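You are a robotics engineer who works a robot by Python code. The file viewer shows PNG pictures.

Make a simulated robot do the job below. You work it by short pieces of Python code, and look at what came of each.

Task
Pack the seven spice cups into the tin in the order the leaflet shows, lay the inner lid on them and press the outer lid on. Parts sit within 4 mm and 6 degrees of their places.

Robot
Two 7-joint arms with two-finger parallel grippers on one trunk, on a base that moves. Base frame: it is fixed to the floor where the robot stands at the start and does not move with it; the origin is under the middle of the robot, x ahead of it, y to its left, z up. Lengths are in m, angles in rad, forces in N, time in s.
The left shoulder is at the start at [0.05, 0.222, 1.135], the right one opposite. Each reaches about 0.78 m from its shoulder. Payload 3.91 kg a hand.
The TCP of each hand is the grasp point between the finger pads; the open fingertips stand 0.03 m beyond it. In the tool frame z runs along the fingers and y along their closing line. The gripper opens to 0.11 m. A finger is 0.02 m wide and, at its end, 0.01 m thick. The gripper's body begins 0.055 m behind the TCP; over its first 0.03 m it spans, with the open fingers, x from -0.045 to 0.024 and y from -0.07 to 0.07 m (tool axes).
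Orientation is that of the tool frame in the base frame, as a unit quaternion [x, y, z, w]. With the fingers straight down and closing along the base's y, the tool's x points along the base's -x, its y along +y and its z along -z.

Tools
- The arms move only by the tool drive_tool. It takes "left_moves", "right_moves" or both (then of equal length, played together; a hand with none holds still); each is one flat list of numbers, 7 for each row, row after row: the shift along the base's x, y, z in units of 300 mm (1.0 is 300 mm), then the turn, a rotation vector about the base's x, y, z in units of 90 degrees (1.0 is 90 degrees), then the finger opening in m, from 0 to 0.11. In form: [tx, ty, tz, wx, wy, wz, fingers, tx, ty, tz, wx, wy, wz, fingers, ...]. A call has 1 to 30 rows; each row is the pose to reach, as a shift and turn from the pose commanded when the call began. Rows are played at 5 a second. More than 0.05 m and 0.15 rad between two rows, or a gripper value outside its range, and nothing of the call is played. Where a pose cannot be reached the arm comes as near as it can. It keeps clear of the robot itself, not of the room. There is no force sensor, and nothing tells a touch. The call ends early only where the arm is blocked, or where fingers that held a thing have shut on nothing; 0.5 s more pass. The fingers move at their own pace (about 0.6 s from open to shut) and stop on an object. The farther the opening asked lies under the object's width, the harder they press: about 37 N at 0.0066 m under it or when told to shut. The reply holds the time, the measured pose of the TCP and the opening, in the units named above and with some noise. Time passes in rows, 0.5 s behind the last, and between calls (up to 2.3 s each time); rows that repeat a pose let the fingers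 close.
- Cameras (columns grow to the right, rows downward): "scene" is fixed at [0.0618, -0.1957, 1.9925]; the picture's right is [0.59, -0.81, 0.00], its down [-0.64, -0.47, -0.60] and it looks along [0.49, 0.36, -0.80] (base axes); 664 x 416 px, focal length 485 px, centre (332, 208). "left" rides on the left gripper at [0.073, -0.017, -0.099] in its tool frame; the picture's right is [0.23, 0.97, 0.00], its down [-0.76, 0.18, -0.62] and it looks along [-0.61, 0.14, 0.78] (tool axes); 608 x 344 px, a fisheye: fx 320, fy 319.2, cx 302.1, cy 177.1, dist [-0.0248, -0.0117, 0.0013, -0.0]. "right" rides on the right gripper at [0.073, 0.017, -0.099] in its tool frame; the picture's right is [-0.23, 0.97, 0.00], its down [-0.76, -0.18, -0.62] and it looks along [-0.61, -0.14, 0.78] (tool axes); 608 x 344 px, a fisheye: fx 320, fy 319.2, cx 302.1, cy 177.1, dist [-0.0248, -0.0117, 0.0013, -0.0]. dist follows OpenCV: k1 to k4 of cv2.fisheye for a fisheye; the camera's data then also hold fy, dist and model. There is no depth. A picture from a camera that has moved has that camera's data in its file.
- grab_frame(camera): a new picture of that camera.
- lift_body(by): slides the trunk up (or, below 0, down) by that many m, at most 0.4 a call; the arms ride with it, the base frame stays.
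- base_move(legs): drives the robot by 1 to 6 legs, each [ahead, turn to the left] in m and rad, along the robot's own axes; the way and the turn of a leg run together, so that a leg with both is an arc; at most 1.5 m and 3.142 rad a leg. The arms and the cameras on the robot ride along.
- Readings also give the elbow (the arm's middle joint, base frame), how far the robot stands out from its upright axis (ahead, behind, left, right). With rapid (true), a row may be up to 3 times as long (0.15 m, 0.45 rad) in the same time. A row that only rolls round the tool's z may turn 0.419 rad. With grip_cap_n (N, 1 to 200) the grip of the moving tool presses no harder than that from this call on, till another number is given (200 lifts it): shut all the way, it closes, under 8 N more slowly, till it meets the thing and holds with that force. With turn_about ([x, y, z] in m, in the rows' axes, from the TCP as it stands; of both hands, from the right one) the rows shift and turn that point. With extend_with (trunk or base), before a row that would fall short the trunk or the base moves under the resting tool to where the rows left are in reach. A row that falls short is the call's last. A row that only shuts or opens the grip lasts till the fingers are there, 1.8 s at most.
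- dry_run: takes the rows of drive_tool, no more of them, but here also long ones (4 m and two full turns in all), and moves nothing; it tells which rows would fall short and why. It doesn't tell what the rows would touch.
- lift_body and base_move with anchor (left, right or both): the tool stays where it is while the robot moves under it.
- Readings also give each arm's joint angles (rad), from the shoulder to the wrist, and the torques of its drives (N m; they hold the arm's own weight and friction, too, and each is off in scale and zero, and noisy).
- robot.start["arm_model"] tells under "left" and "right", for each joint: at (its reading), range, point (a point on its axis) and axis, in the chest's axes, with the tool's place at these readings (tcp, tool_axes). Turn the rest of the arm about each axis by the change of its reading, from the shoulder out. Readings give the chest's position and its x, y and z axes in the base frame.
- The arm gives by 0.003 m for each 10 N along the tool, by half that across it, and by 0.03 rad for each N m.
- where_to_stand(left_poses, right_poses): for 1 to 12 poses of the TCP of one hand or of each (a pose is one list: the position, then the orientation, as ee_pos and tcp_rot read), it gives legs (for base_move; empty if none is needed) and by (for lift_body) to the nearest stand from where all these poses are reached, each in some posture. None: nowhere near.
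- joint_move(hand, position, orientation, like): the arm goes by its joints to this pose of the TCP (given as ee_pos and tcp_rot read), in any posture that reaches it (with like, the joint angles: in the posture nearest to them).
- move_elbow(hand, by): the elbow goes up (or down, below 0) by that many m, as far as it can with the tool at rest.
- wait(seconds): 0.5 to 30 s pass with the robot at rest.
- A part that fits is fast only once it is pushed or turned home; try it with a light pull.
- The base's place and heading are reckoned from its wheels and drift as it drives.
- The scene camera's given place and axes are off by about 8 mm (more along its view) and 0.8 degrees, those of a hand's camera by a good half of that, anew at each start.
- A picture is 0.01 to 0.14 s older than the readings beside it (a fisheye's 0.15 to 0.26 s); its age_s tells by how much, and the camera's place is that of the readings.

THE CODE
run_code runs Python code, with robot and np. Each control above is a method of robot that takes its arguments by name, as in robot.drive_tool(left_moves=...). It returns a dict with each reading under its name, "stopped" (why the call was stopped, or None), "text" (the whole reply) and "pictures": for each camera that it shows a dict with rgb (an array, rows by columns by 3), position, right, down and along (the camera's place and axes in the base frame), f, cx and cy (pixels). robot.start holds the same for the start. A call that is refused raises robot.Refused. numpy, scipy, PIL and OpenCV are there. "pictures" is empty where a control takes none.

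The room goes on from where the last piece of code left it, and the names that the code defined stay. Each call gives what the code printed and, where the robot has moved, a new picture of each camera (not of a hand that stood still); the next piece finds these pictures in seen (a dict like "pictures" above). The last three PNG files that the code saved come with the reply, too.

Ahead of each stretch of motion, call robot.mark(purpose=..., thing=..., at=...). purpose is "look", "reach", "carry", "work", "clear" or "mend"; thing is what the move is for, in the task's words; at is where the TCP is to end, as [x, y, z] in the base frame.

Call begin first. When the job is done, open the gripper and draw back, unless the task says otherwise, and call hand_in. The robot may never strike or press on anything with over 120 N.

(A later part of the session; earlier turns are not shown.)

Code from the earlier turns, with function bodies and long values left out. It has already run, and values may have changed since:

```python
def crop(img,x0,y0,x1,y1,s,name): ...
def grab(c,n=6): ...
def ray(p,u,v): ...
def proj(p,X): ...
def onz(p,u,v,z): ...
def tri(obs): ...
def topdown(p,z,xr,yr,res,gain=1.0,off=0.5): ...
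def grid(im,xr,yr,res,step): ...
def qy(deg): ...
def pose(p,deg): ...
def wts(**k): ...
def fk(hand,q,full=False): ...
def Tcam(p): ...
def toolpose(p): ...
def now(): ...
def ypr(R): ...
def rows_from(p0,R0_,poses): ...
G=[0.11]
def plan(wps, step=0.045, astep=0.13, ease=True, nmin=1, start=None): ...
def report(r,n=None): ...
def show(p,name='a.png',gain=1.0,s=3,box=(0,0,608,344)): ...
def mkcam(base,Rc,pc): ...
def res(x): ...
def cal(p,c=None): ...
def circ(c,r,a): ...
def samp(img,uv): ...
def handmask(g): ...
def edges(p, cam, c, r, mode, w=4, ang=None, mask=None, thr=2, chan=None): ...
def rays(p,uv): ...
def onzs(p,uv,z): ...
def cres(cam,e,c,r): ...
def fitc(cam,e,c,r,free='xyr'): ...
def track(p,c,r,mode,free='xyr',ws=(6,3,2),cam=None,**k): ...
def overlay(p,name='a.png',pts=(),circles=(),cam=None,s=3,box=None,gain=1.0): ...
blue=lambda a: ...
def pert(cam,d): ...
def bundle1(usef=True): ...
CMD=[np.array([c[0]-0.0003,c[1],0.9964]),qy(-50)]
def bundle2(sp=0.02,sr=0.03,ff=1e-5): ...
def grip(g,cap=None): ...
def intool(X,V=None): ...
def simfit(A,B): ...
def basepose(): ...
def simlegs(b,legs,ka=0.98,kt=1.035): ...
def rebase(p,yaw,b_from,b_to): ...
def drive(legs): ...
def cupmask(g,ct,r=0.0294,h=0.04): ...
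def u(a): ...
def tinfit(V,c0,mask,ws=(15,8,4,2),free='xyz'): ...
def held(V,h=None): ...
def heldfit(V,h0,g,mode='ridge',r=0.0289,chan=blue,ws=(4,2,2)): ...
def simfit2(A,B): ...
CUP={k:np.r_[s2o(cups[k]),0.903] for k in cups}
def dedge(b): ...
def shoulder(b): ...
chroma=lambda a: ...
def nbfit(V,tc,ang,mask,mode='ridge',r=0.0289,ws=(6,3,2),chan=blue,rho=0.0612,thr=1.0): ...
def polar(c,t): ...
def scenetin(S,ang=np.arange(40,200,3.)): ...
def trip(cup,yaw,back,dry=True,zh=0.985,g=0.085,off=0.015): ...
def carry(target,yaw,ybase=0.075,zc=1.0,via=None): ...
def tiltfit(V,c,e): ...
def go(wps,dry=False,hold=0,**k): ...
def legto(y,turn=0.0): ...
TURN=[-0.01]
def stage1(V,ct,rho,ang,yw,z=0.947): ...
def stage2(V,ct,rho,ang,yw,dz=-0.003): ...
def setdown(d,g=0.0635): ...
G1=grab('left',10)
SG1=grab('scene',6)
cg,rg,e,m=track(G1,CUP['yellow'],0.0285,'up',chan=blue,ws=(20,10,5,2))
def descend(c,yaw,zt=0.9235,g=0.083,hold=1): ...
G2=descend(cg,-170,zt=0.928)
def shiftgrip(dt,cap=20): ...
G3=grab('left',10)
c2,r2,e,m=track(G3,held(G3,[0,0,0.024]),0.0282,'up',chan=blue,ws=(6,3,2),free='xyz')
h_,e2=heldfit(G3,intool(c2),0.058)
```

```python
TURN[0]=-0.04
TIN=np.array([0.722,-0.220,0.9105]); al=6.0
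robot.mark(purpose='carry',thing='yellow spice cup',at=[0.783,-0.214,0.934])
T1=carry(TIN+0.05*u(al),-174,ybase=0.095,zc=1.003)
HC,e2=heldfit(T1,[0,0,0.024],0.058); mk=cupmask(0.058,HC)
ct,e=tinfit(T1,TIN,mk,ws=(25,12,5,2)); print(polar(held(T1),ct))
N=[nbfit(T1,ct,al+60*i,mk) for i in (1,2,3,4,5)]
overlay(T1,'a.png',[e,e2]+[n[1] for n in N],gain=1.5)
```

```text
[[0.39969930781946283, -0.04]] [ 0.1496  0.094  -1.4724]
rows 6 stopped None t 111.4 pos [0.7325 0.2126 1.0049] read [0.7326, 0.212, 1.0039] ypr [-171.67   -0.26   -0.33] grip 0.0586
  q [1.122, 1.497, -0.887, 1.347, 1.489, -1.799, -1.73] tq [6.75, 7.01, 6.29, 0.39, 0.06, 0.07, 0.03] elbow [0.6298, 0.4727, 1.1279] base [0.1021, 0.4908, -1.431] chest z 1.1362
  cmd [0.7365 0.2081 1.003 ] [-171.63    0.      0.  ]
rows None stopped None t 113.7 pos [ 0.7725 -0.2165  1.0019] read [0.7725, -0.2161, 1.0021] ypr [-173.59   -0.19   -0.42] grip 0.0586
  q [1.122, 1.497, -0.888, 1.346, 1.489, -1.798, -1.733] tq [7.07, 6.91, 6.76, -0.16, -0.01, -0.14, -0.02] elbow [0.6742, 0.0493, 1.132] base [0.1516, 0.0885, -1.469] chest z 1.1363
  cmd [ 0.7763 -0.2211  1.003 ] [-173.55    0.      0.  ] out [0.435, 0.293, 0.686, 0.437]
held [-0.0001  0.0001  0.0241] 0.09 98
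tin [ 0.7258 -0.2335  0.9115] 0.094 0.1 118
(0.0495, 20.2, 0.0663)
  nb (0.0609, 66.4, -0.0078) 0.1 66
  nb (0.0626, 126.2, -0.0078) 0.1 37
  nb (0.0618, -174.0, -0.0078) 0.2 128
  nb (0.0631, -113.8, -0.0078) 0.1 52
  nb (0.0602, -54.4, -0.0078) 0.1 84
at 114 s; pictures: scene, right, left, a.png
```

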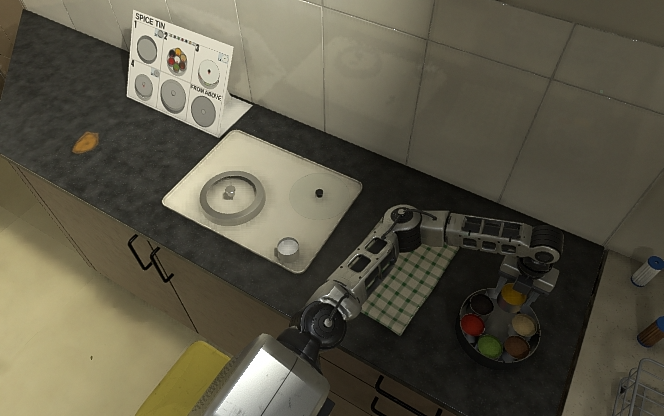

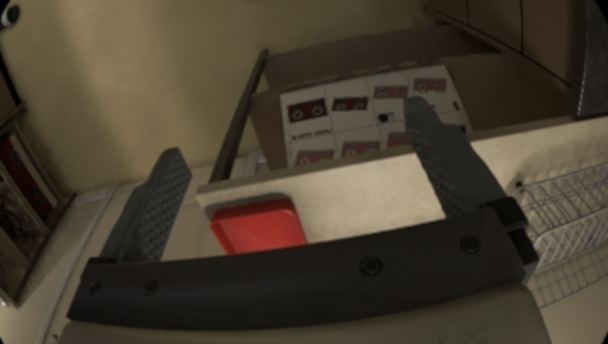

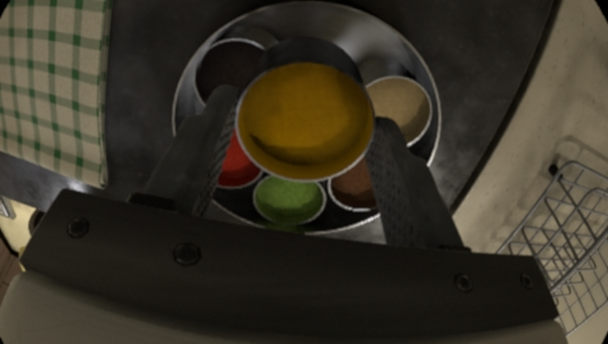

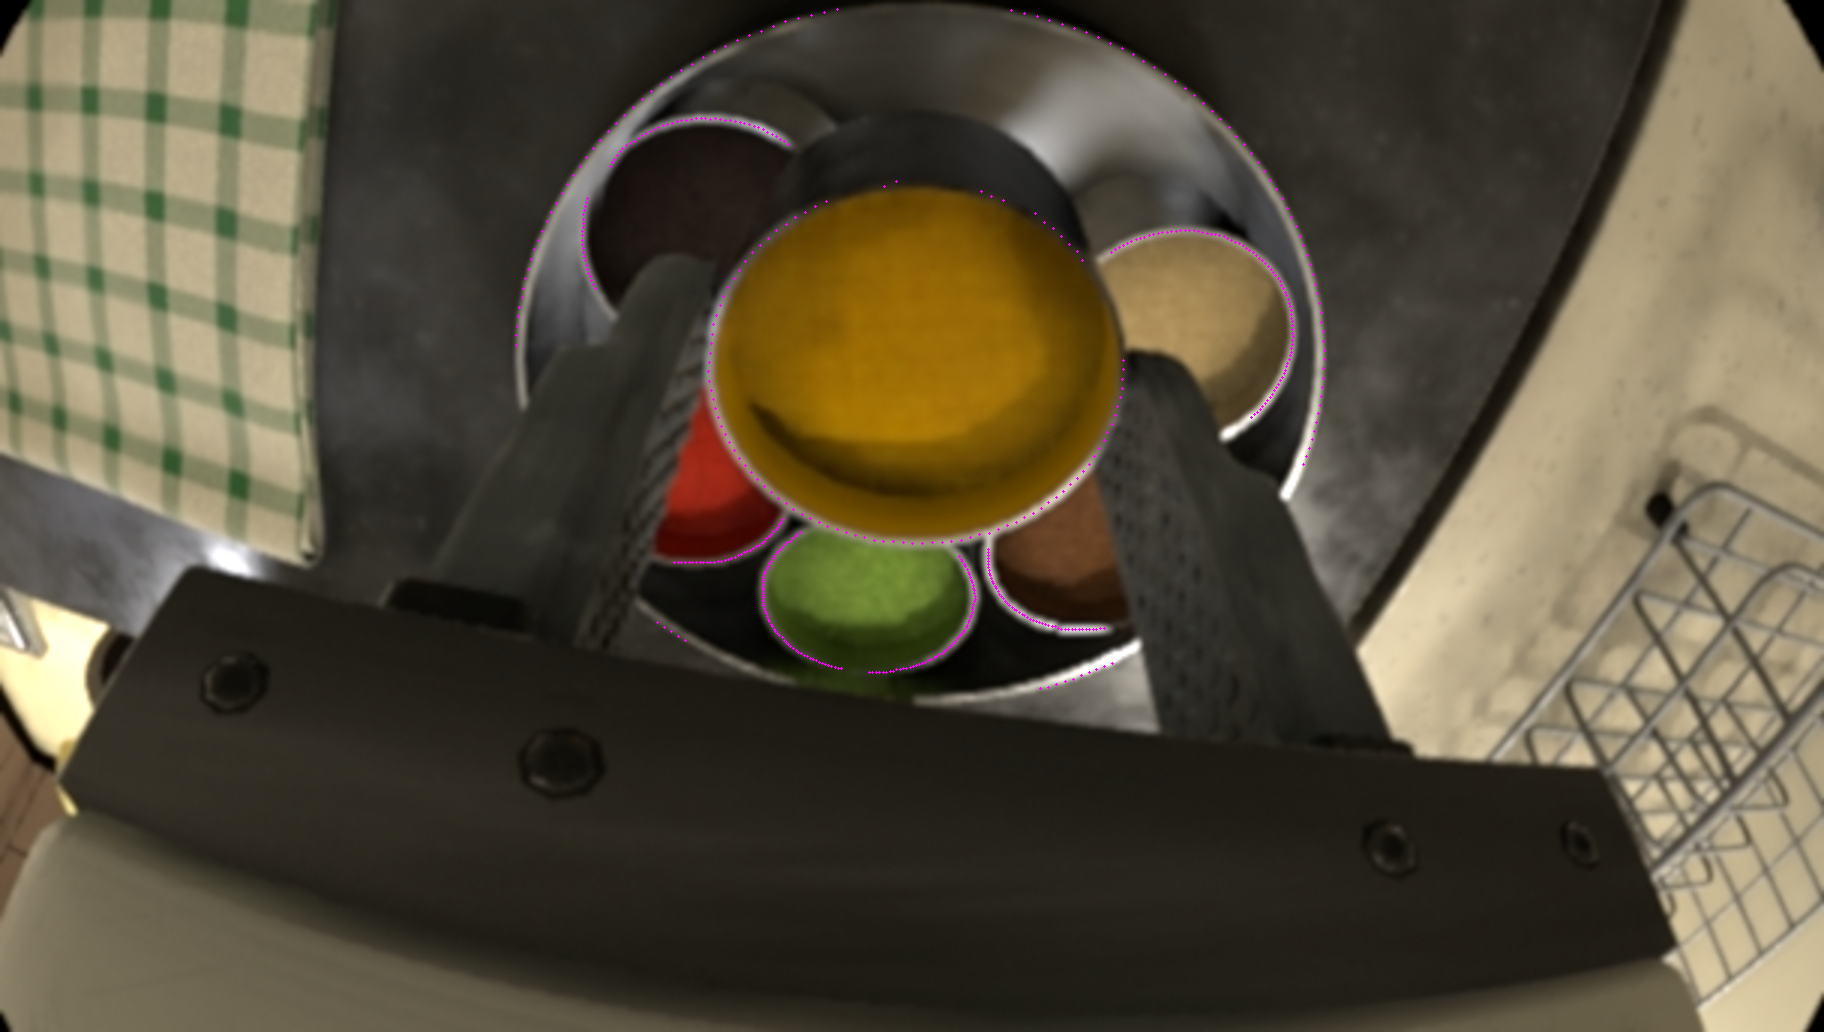

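```python
yw=-174
def servo(V,ct,off,dz,yw,**k):
    d=ct+off+[0,0,dz]-held(V); print('move',d); assert np.linalg.norm(d[:2])<0.04
    go([(CMD[0]+d*[0.9,0.9,0.5],yw,0),(CMD[0]+d,yw,0)],nmin=k.get('n',2),hold=1,step=0.02)
    V=grab('left',10); c_,e=tinfit(V,ct,mk); print('HELD',polar(held(V),c_),(held(V)-c_-off)[:2]); return V,c_,e
off=0.0612*u(6.1)
T2,ct2,e=servo(T1,ct,off,0.044,yw,n=3)
N=[nbfit(T2,ct2,al+60*i,mk) for i in (1,5)]
overlay(T2,'a.png',[e]+[n[1] for n in N],gain=1.5)
```

```text
move [ 0.0144 -0.0106 -0.0223]
rows 4 stopped None t 114.7 pos [ 0.786  -0.225   0.9809] read [0.7869, -0.2242, 0.9817] ypr [-173.99   -0.25   -0.23] grip 0.0586
  q [1.1, 1.447, -0.899, 1.248, 1.454, -1.749, -1.794] tq [7.21, 7.31, 6.34, 0.46, 0.11, 0.07, -0.02] elbow [0.679, 0.0356, 1.1205] base [0.1516, 0.0889, -1.469] chest z 1.1371
  cmd [ 0.7906 -0.2317  0.9807] [-174.    0.    0.]
tin [ 0.7253 -0.2219  0.9102] 0.094 0.09 105
HELD (0.0607, -3.0, 0.0466) [-0.0003 -0.0097]
  nb (0.061, 66.7, -0.0078) 0.1 85
  nb (0.06, -53.8, -0.0078) 0.12 32
at 115 s; pictures: scene, left, a.png
```

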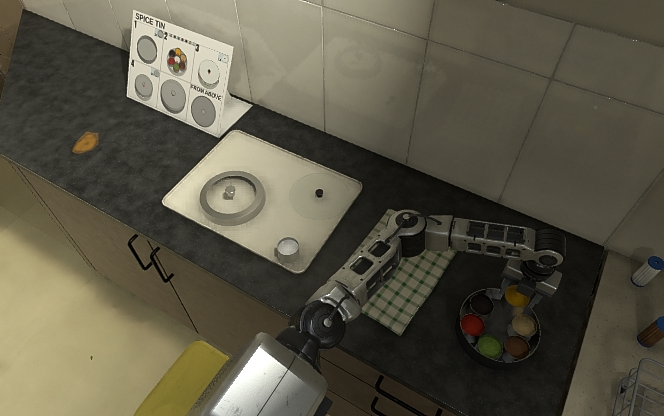

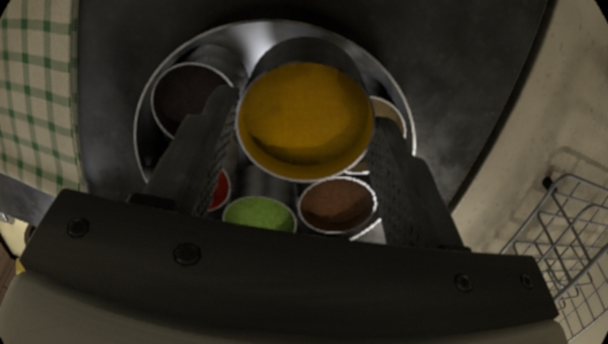

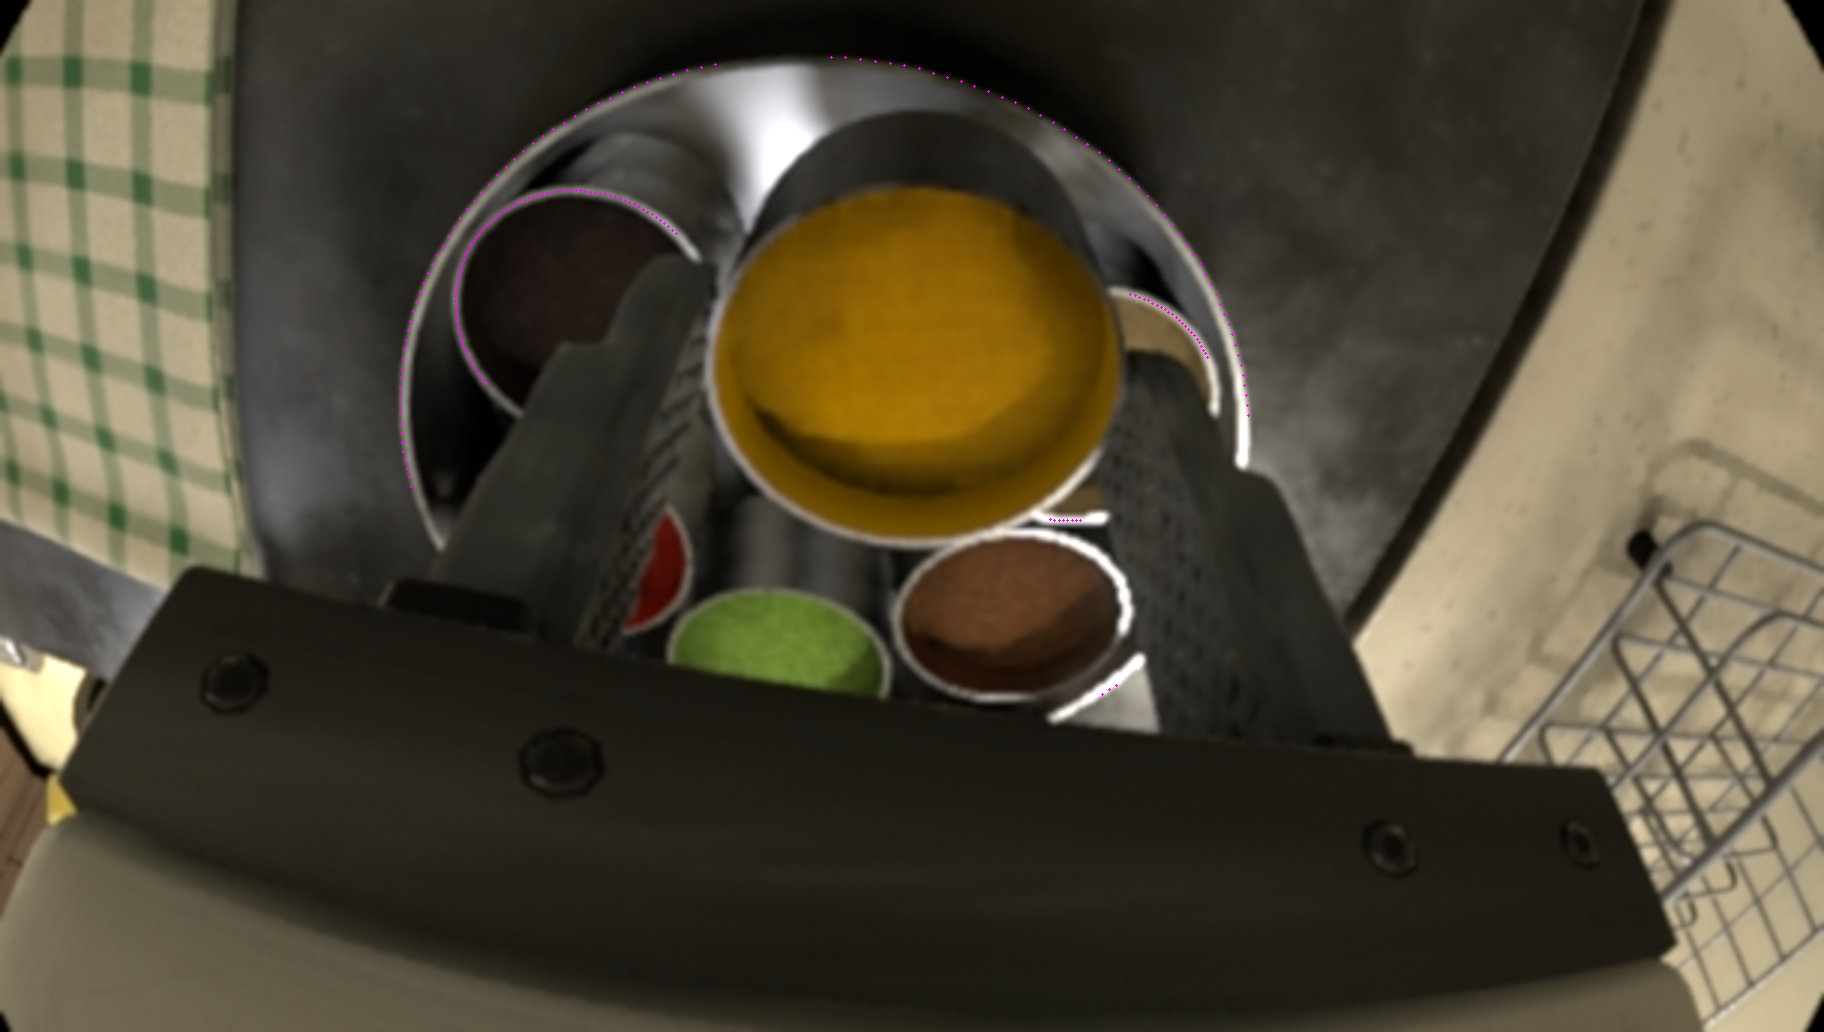

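```python
off=0.061*u(6.4)
T3,ct3,e=servo(T2,ct2,off,0.0365,yw,n=2)
N=[nbfit(T3,ct3,al+60*i,mk) for i in (1,5)]
print([np.linalg.norm((held(T3,HC+[0,0,0.04])-n[0])[:2]) for n in N])
overlay(T3,'a.png',[e]+[n[1] for n in N],gain=1.5,circles=[(held(T3,HC+[0,0,0.04]),0.0294)])
```

```text
move [ 0.      0.01   -0.0101]
rows 3 stopped None t 116.1 pos [ 0.7859 -0.2155  0.9709] read [0.7859, -0.2151, 0.9707] ypr [-174.07   -0.23   -0.25] grip 0.0586
  q [1.056, 1.491, -0.916, 1.285, 1.496, -1.7, -1.791] tq [7.29, 7.32, 6.79, -0.2, -0.04, -0.07, -0.04] elbow [0.6749, 0.0503, 1.1282] base [0.1516, 0.0889, -1.469] chest z 1.1371
  cmd [ 0.7907 -0.2216  0.9706] [-174.    0.    0.]
tin [ 0.7252 -0.2226  0.9119] 0.094 0.1 100
HELD (0.061, 6.6, 0.0349) [-0.      0.0002]
  nb (0.061, 66.7, -0.0078) 0.1 68
  nb (0.0602, -54.2, -0.0078) 0.2 53
[np.float64(0.06089937062405071), np.float64(0.061395798477865936)]
at 116 s; pictures: scene, left, a.png
```

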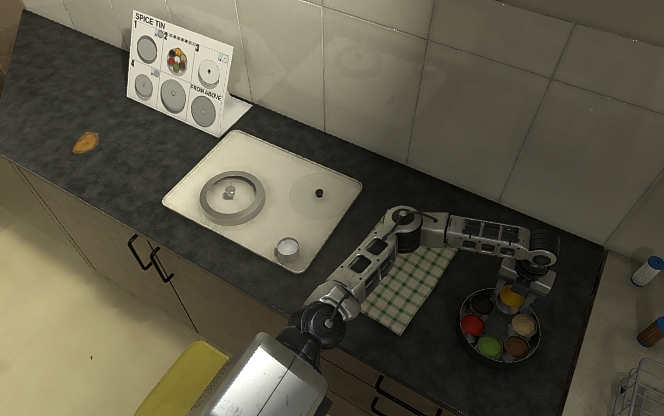

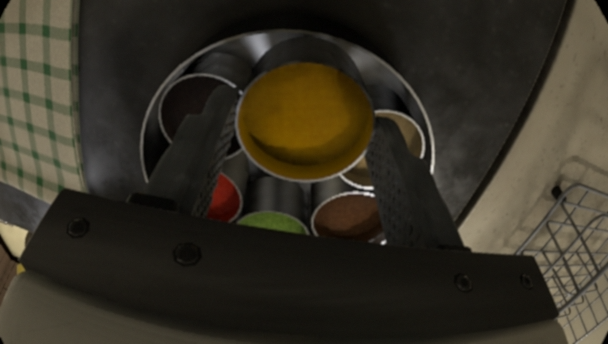

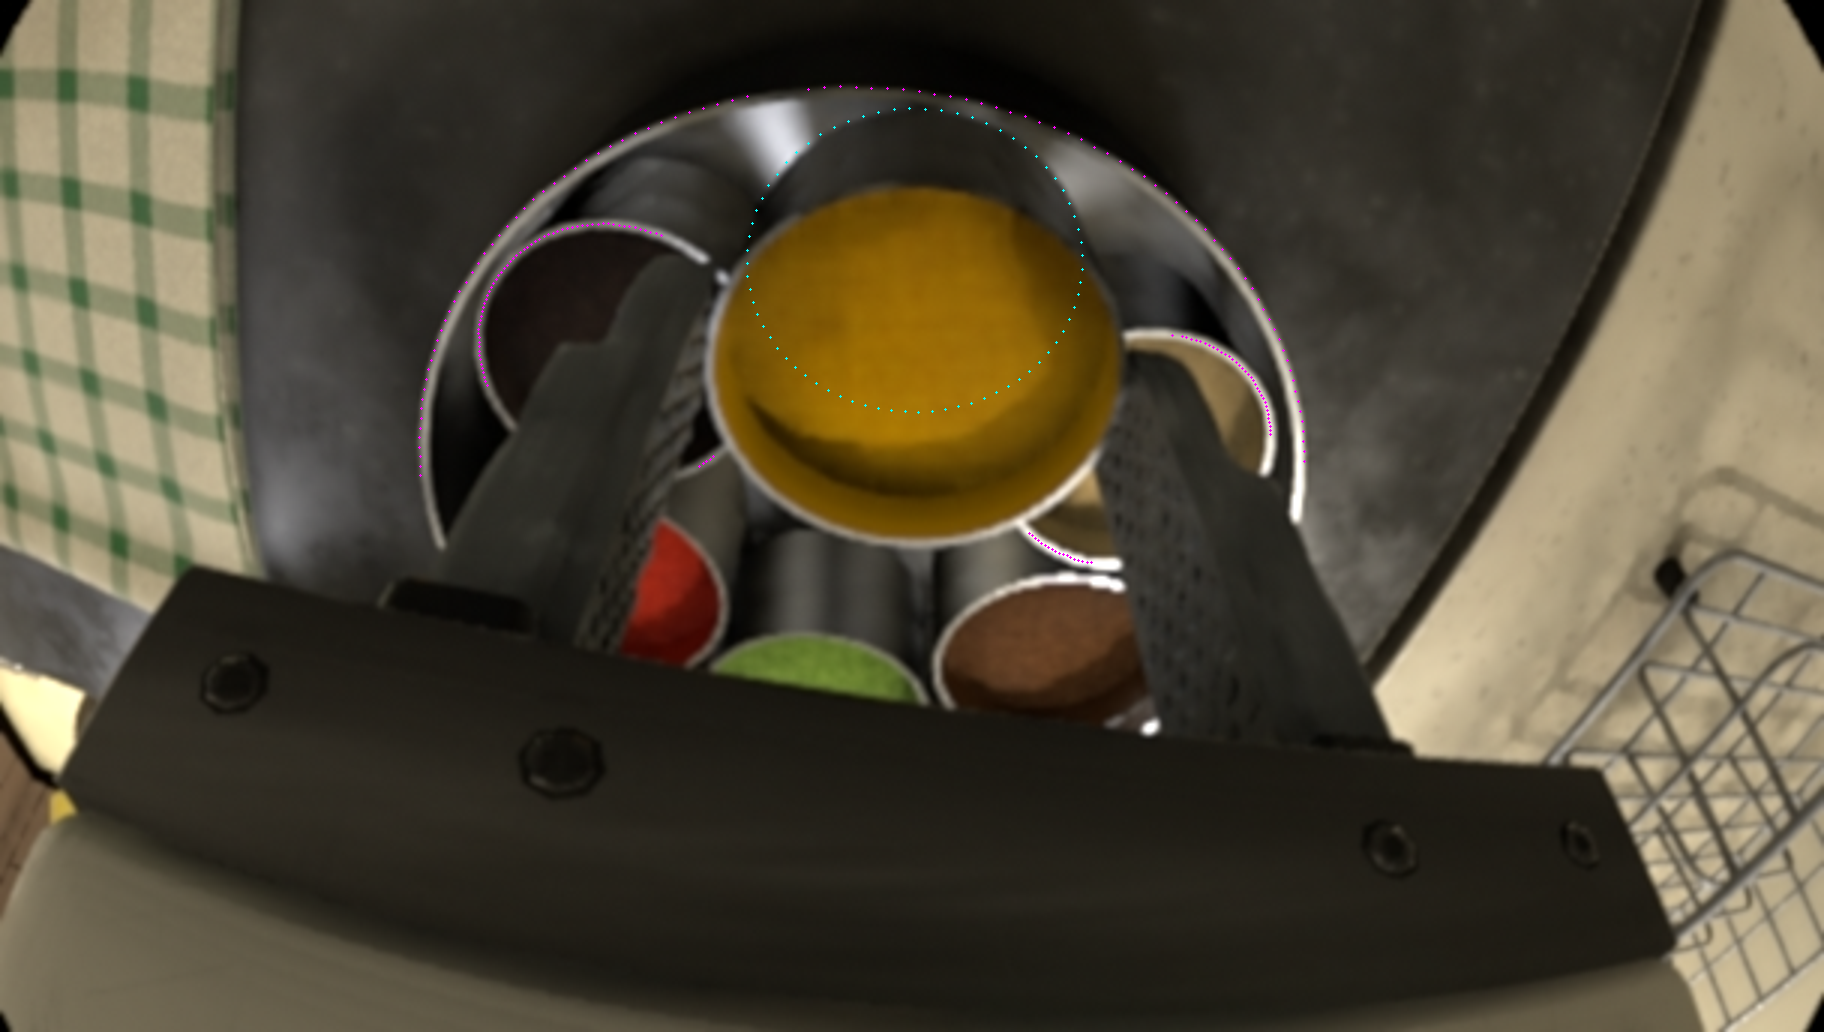

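```python
off=0.0612*u(6.2)
T4,ct4,e=servo(T3,ct3,off,0.002,yw,n=4)
N=[nbfit(T4,ct4,al+60*i,mk) for i in (1,5)]; h_,e2=heldfit(T4,HC,0.058)
overlay(T4,'a.png',[e]+[n[1] for n in N],gain=1.5)
```

```text
move [ 0.0002 -0.0004 -0.0329]
rows 5 stopped None t 117.2 pos [ 0.7875 -0.2149  0.9378] read [0.7871, -0.2155, 0.9379] ypr [-174.1    -0.31   -0.12] grip 0.0586
  q [0.983, 1.492, -0.955, 1.281, 1.525, -1.59, -1.792] tq [6.9, 8.53, 6.61, -0.47, 0.03, 0.06, -0.02] elbow [0.6759, 0.0513, 1.1219] base [0.1516, 0.0889, -1.469] chest z 1.1371
  cmd [ 0.7909 -0.2221  0.9378] [-174.    0.    0.]
tin [ 0.7258 -0.2208  0.9081] 0.094 0.1 86
HELD (0.0618, 5.4, 0.0055) [ 0.0007 -0.0008]
  nb (0.0612, 66.9, -0.0078) 0.2 83
  nb (0.0607, -54.5, -0.0078) 0.09 44
held [-0.      0.0001  0.024 ] 0.15 108
at 117 s; pictures: scene, left, a.png
```

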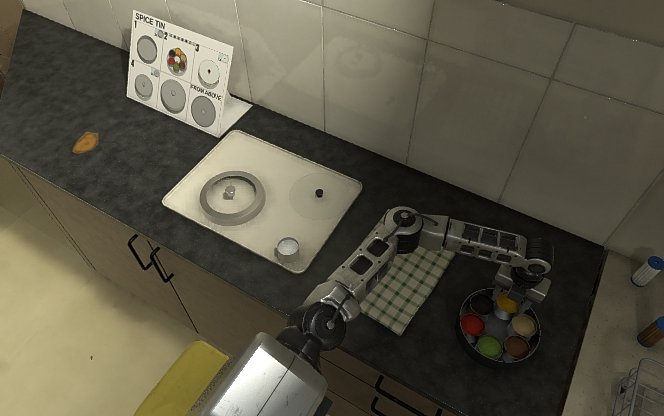

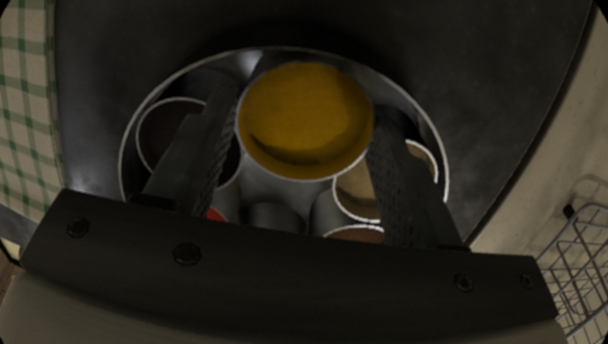

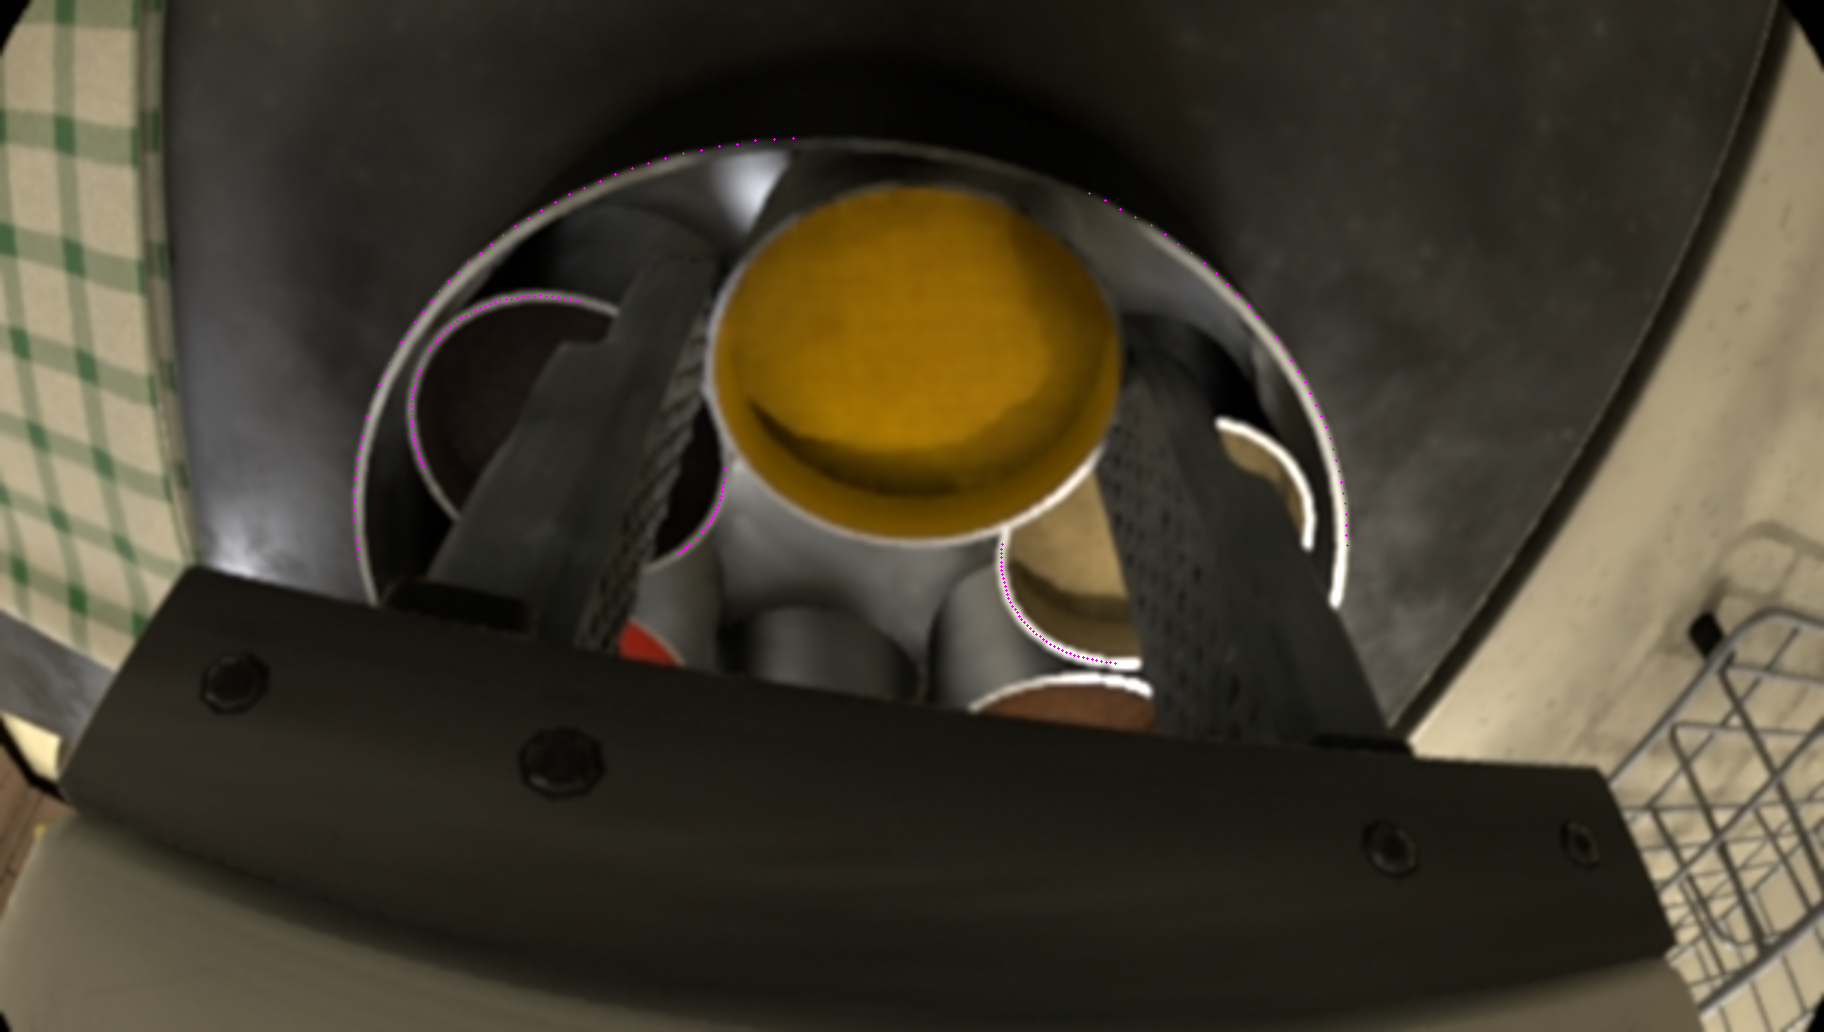

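```python
setdown([-0.0002,0.0005,-0.004],0.063)
T5=grab('left',10); mk=cupmask(0.0635,HC); ct5,e=tinfit(T5,ct4,mk)
N=[nbfit(T5,ct5,al+60*i,handmask(0.063) if i==0 else mk) for i in (0,1,5)]
overlay(T5,'a.png',[e]+[n[1] for n in N],gain=1.5)
CUP['white']=np.array([0.670,0.317,0.903])+[-0.077,0.0125,0]
for yaw in (-174,-114):
  for back in (0.4,0.45,0.5): trip(CUP['white'],yaw,back)
```

```text
rows 3 stopped None t 118.4 pos [ 0.7884 -0.2156  0.9347] read [0.7878, -0.2157, 0.9345] ypr [-173.85   -0.37   -0.16] grip 0.0633
  q [0.976, 1.492, -0.956, 1.276, 1.529, -1.581, -1.792] tq [5.46, 8.22, 5.22, 0.08, 0.19, -0.31, -0.02] elbow [0.6772, 0.0502, 1.124] base [0.1516, 0.0889, -1.469] chest z 1.1371
tin [ 0.7258 -0.2222  0.911 ] 0.094 0.1 76
  nb (0.0626, 5.7, -0.0078) 0.32 148
  nb (0.0613, 67.2, -0.0078) 0.2 82
  nb (0.0616, -55.0, -0.0078) 0.19 56
0.4: 11 every row is in reach
0.45: 10 every row is in reach
0.5: 9 every row is in reach
0.4: 11 every row is in reach
0.45: 11 every row is in reach
0.5: 11 every row is in reach
at 118 s; pictures: scene, left, a.png
```

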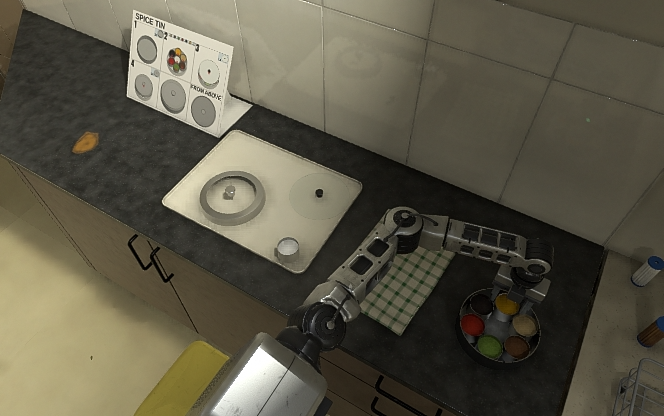

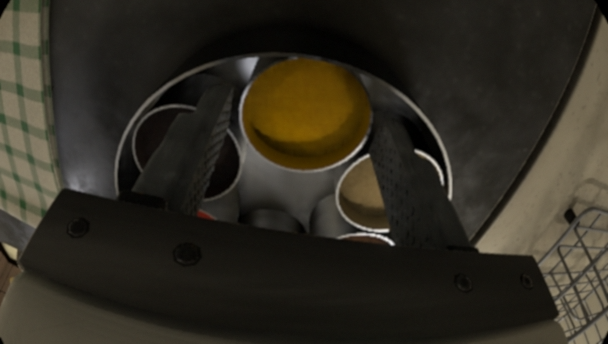

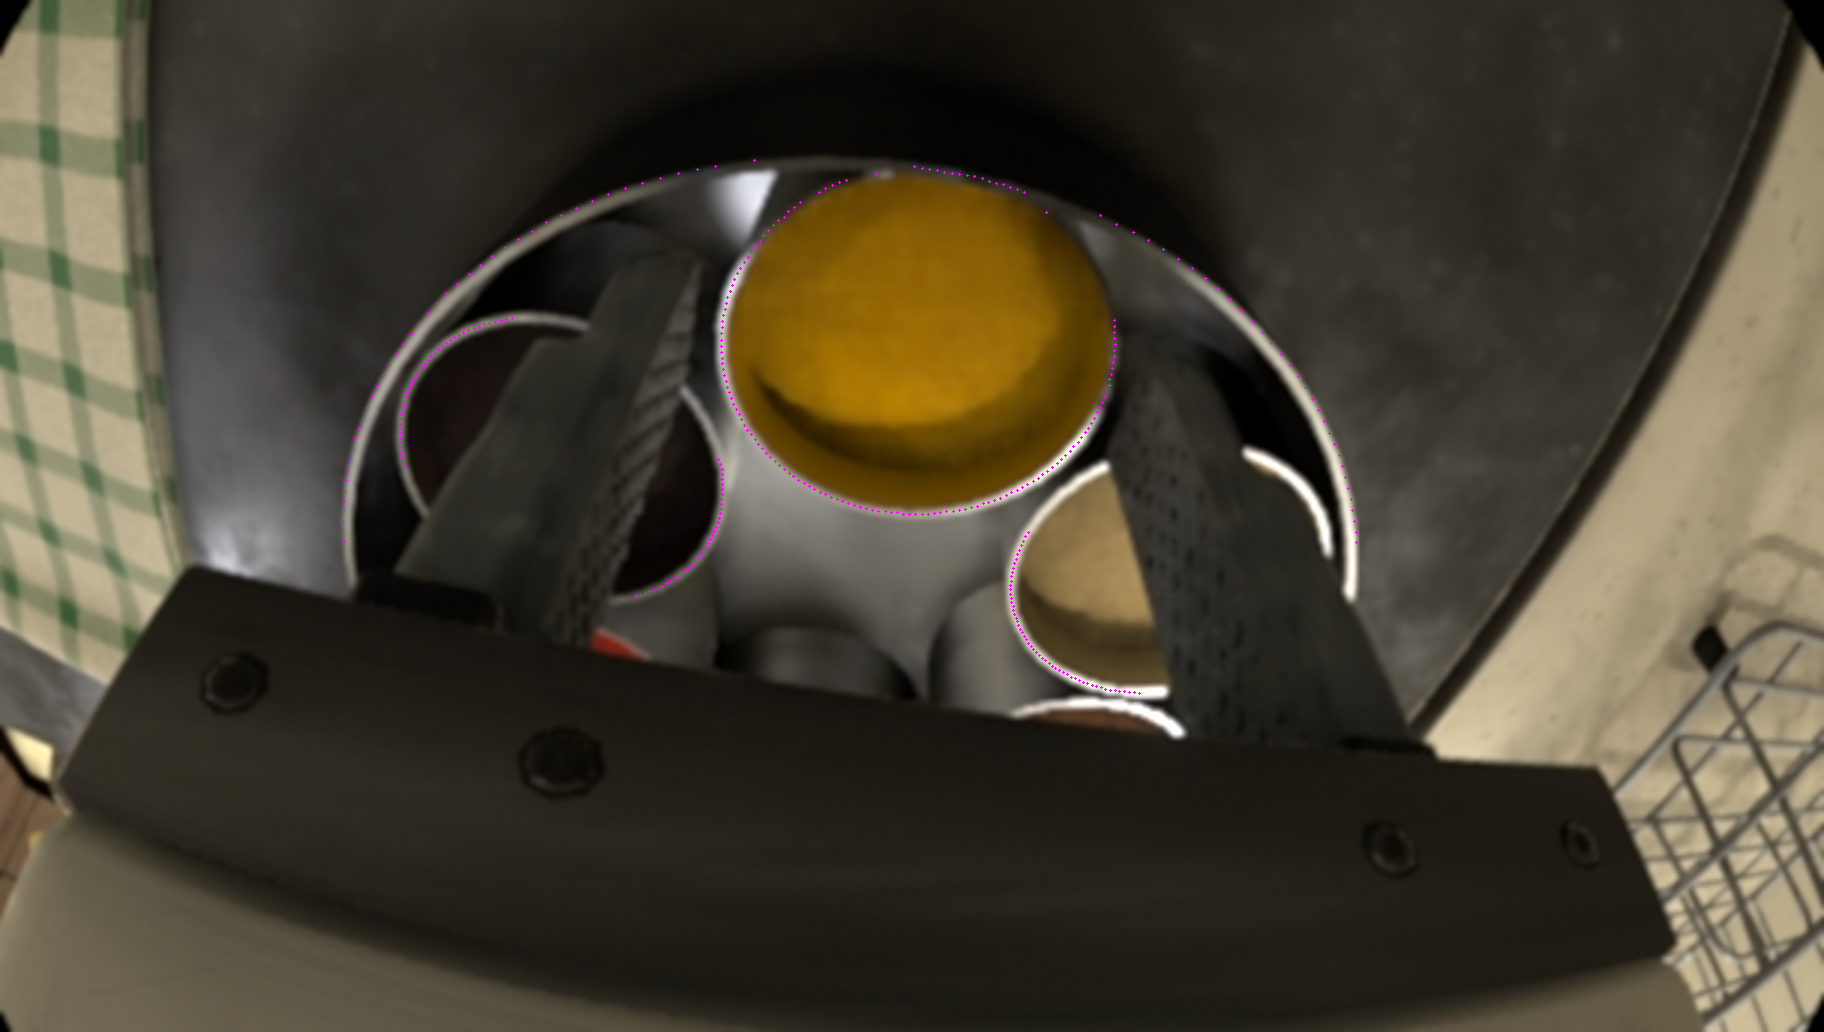

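```python
robot.mark(purpose='reach',thing='white spice cup',at=[0.593,0.33,0.929])
def trip(cup,yaw,back,dry=True,zh=0.985,g=0.085,off=0.015,zl=0.955):
    b0=basepose(); b1=simlegs(b0,[[-back,0]],ka=1.0)
    p_,y_=rebase(cup*[1,1,0]-off*u(yaw)+[0,0,zh],yaw,b1,b0); pg,yg=rebase(cup+[0,0,0.02],yaw,b1,b0)
    c0=CMD[0].copy(); y0=ypr(CMD[1])[0]
    W=[([c0[0],c0[1],zl],y0,G[0]),(p_,y_,g)]
    if dry: print(back,end=': '); go(W+[(pg,yg,g)],dry=True)
    else: go(W); drive([[-back,0]])
trip(CUP['white'],-130,0.46,dry=False,off=0.01,zl=0.965,g=0.088)
G1=grab('left',10); SG1=grab('scene',6); print(scenetin(SG1)); crop(SG1['rgb']*1.5,440,265,570,385,6,'b.png')
overlay(G1,'a.png',circles=[(CUP['white'],0.029)])
```

```text
rows 8 stopped None t 120.5 pos [ 0.6403 -0.1136  0.9873] read [0.6399, -0.1134, 0.9864] ypr [-129.93   -0.14   -0.08] grip 0.0865
  q [1.038, 2.0, -1.054, 2.143, 1.766, -1.475, -0.607] tq [1.64, 5.53, 6.07, -1.58, -0.02, -0.12, 0.0] elbow [0.6467, 0.175, 1.1999] base [0.1516, 0.0889, -1.469] chest z 1.1367
  cmd [ 0.6462 -0.1205  0.985 ] [-130.    0.    0.]
rows None stopped None t 123.1 pos [0.5963 0.3481 0.9863] read [0.5954, 0.3488, 0.9862] ypr [-129.93   -0.28   -0.05] grip 0.0865
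  q [1.038, 1.998, -1.054, 2.14, 1.768, -1.475, -0.611] tq [1.86, 5.91, 6.1, -1.6, 0.06, 0.04, -0.02] elbow [0.6044, 0.6378, 1.1993] base [0.1114, 0.5467, -1.468] chest z 1.1358
  cmd [0.6022 0.3413 0.985 ] [-130.    0.    0.] out [0.431, 0.293, 0.559, 0.437]
(array([ 0.6837, -0.2328,  0.905 ]), np.float64(0.1), 54)
at 123 s; pictures: scene, right, left, b.png, a.png
```

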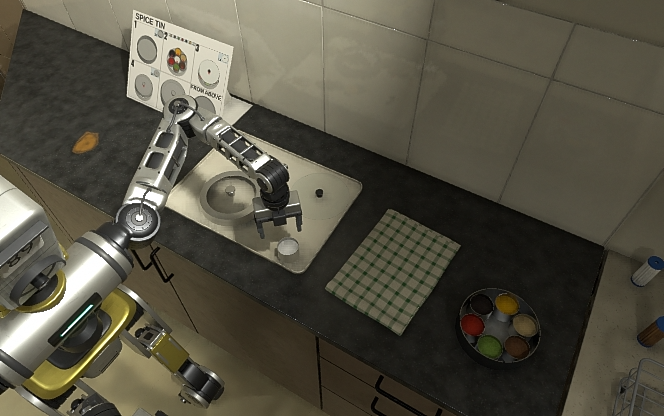

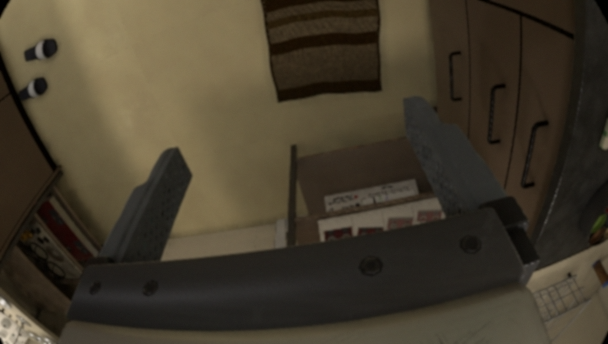

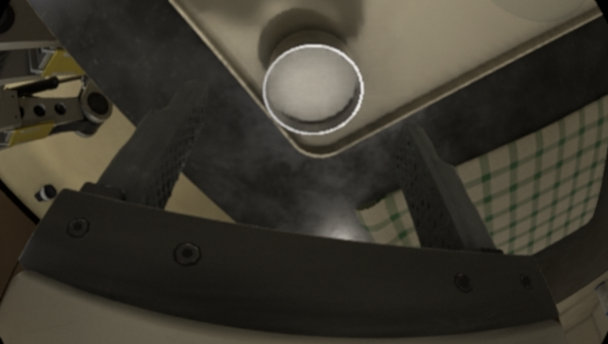

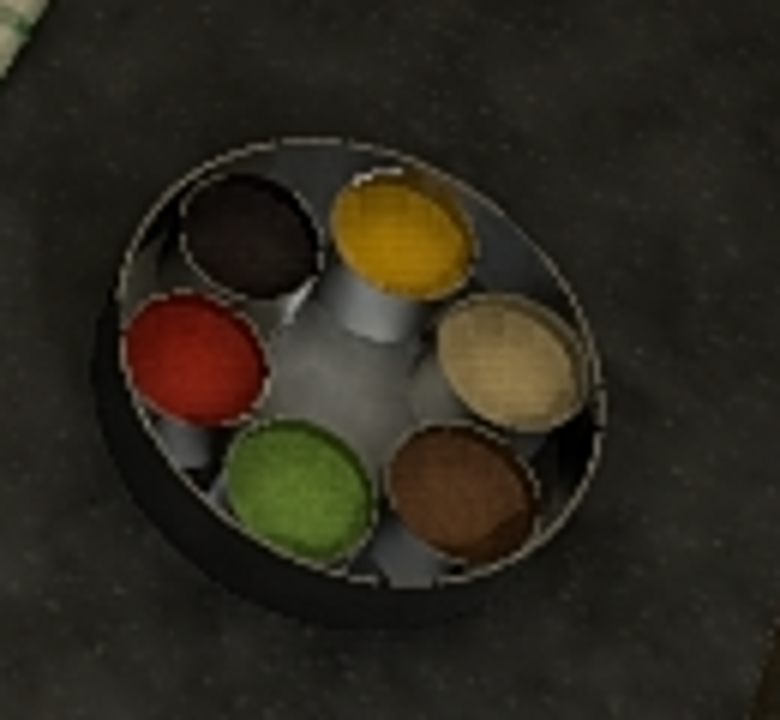

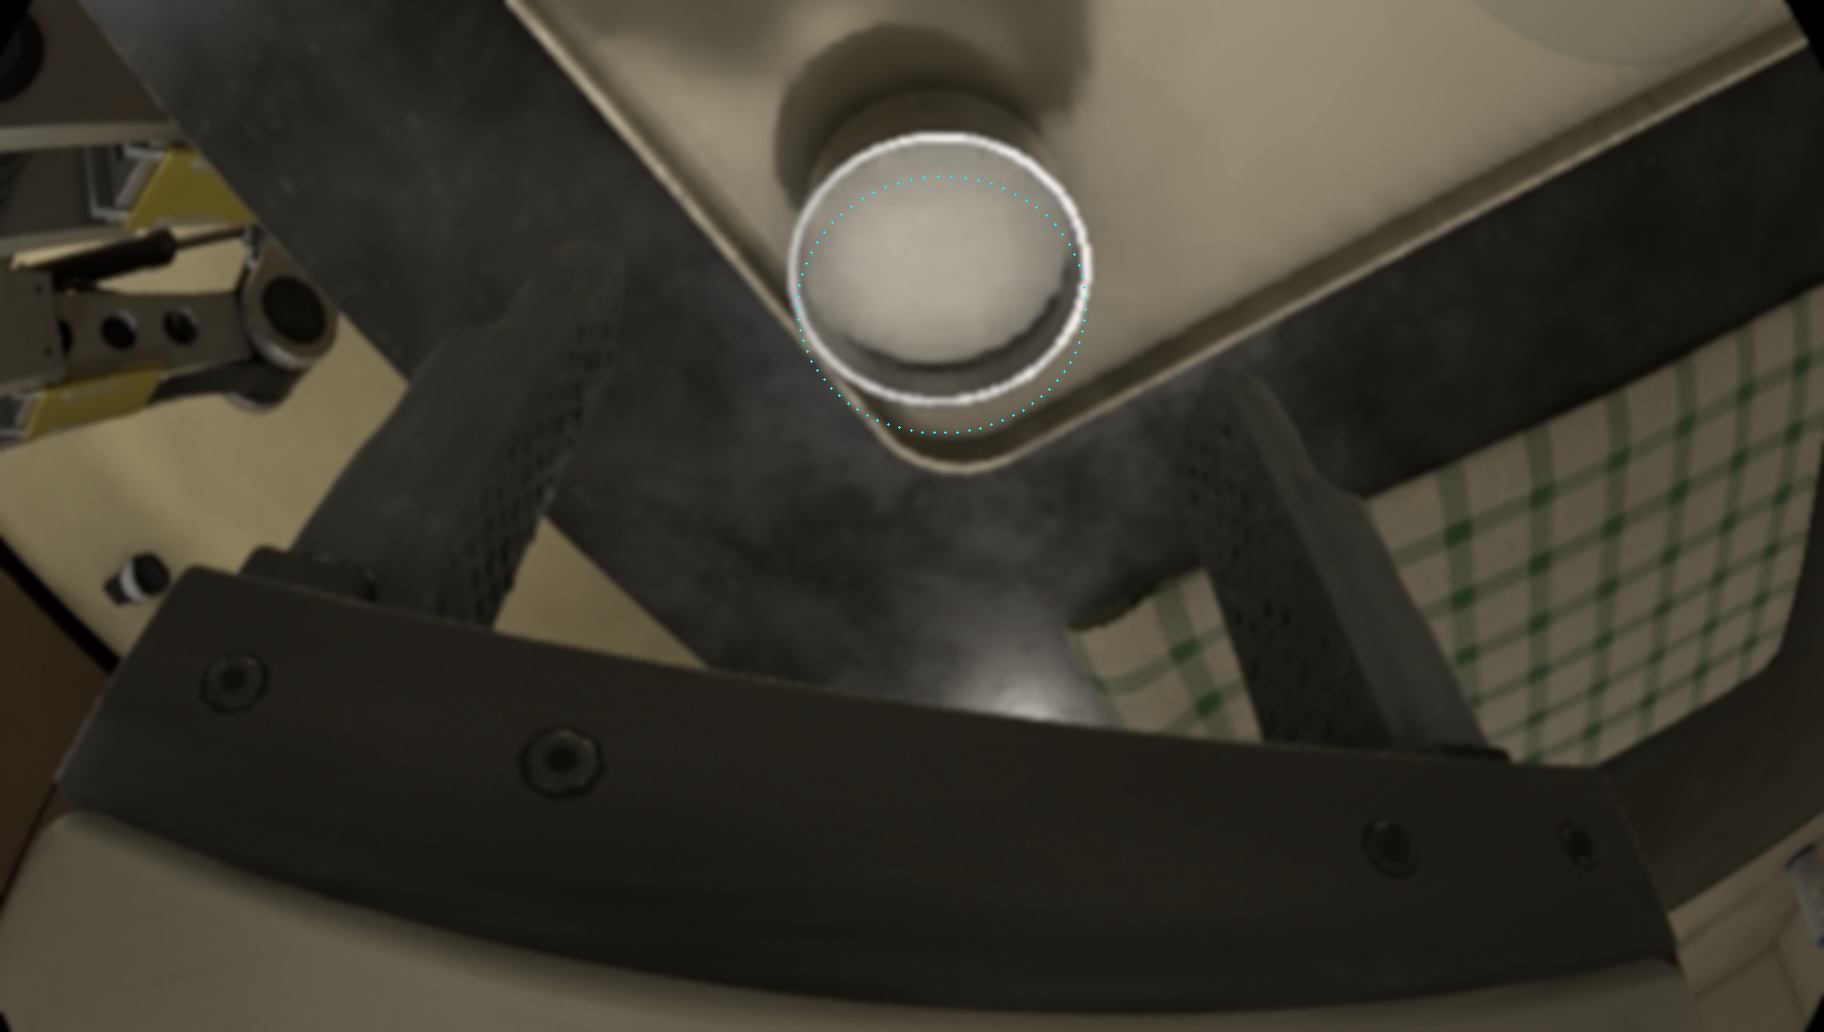

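```python
cg,rg,e,m=track(G1,onz(cal(G1),940/3,268/3,0.903),0.0289,'ridge',chan=blue,ws=(6,3,2)); print(cg,rg,m)
G2=descend(cg+[0,-0.002,0],-124,zt=0.9285,g=0.088)
c2,r2,e,m=track(G2,cg,0.0289,'ridge',chan=blue,ws=(20,10,5,3,2)); print(intool(c2),r2,m)
h_,e2=heldfit(G2,intool(c2),0.08)
overlay(G2,'a.png',[e2],gain=1.1)
```

```text
[0.5961 0.3369 0.903 ] 0.02900239405377563 0.09522168582975651
rows 3 stopped None t 123.9 pos [0.5932 0.3344 0.9299] read [0.5933, 0.3354, 0.9299] ypr [-123.78   -0.3    -0.14] grip 0.0865
  q [0.958, 1.923, -1.169, 2.129, 1.651, -1.309, -0.456] tq [3.14, 7.14, 6.01, -0.62, 0.03, 0.07, -0.06] elbow [0.6132, 0.6139, 1.1929] base [0.1114, 0.5466, -1.468] chest z 1.1362
  cmd [0.6014 0.3288 0.9285] [-124.    0.    0.]
[-0.0017  0.0062  0.0269] 0.029427922733533476 0.31946790249967405
held [-0.0022  0.0061  0.0267] 0.1 87
at 124 s; pictures: scene, left, a.png
```

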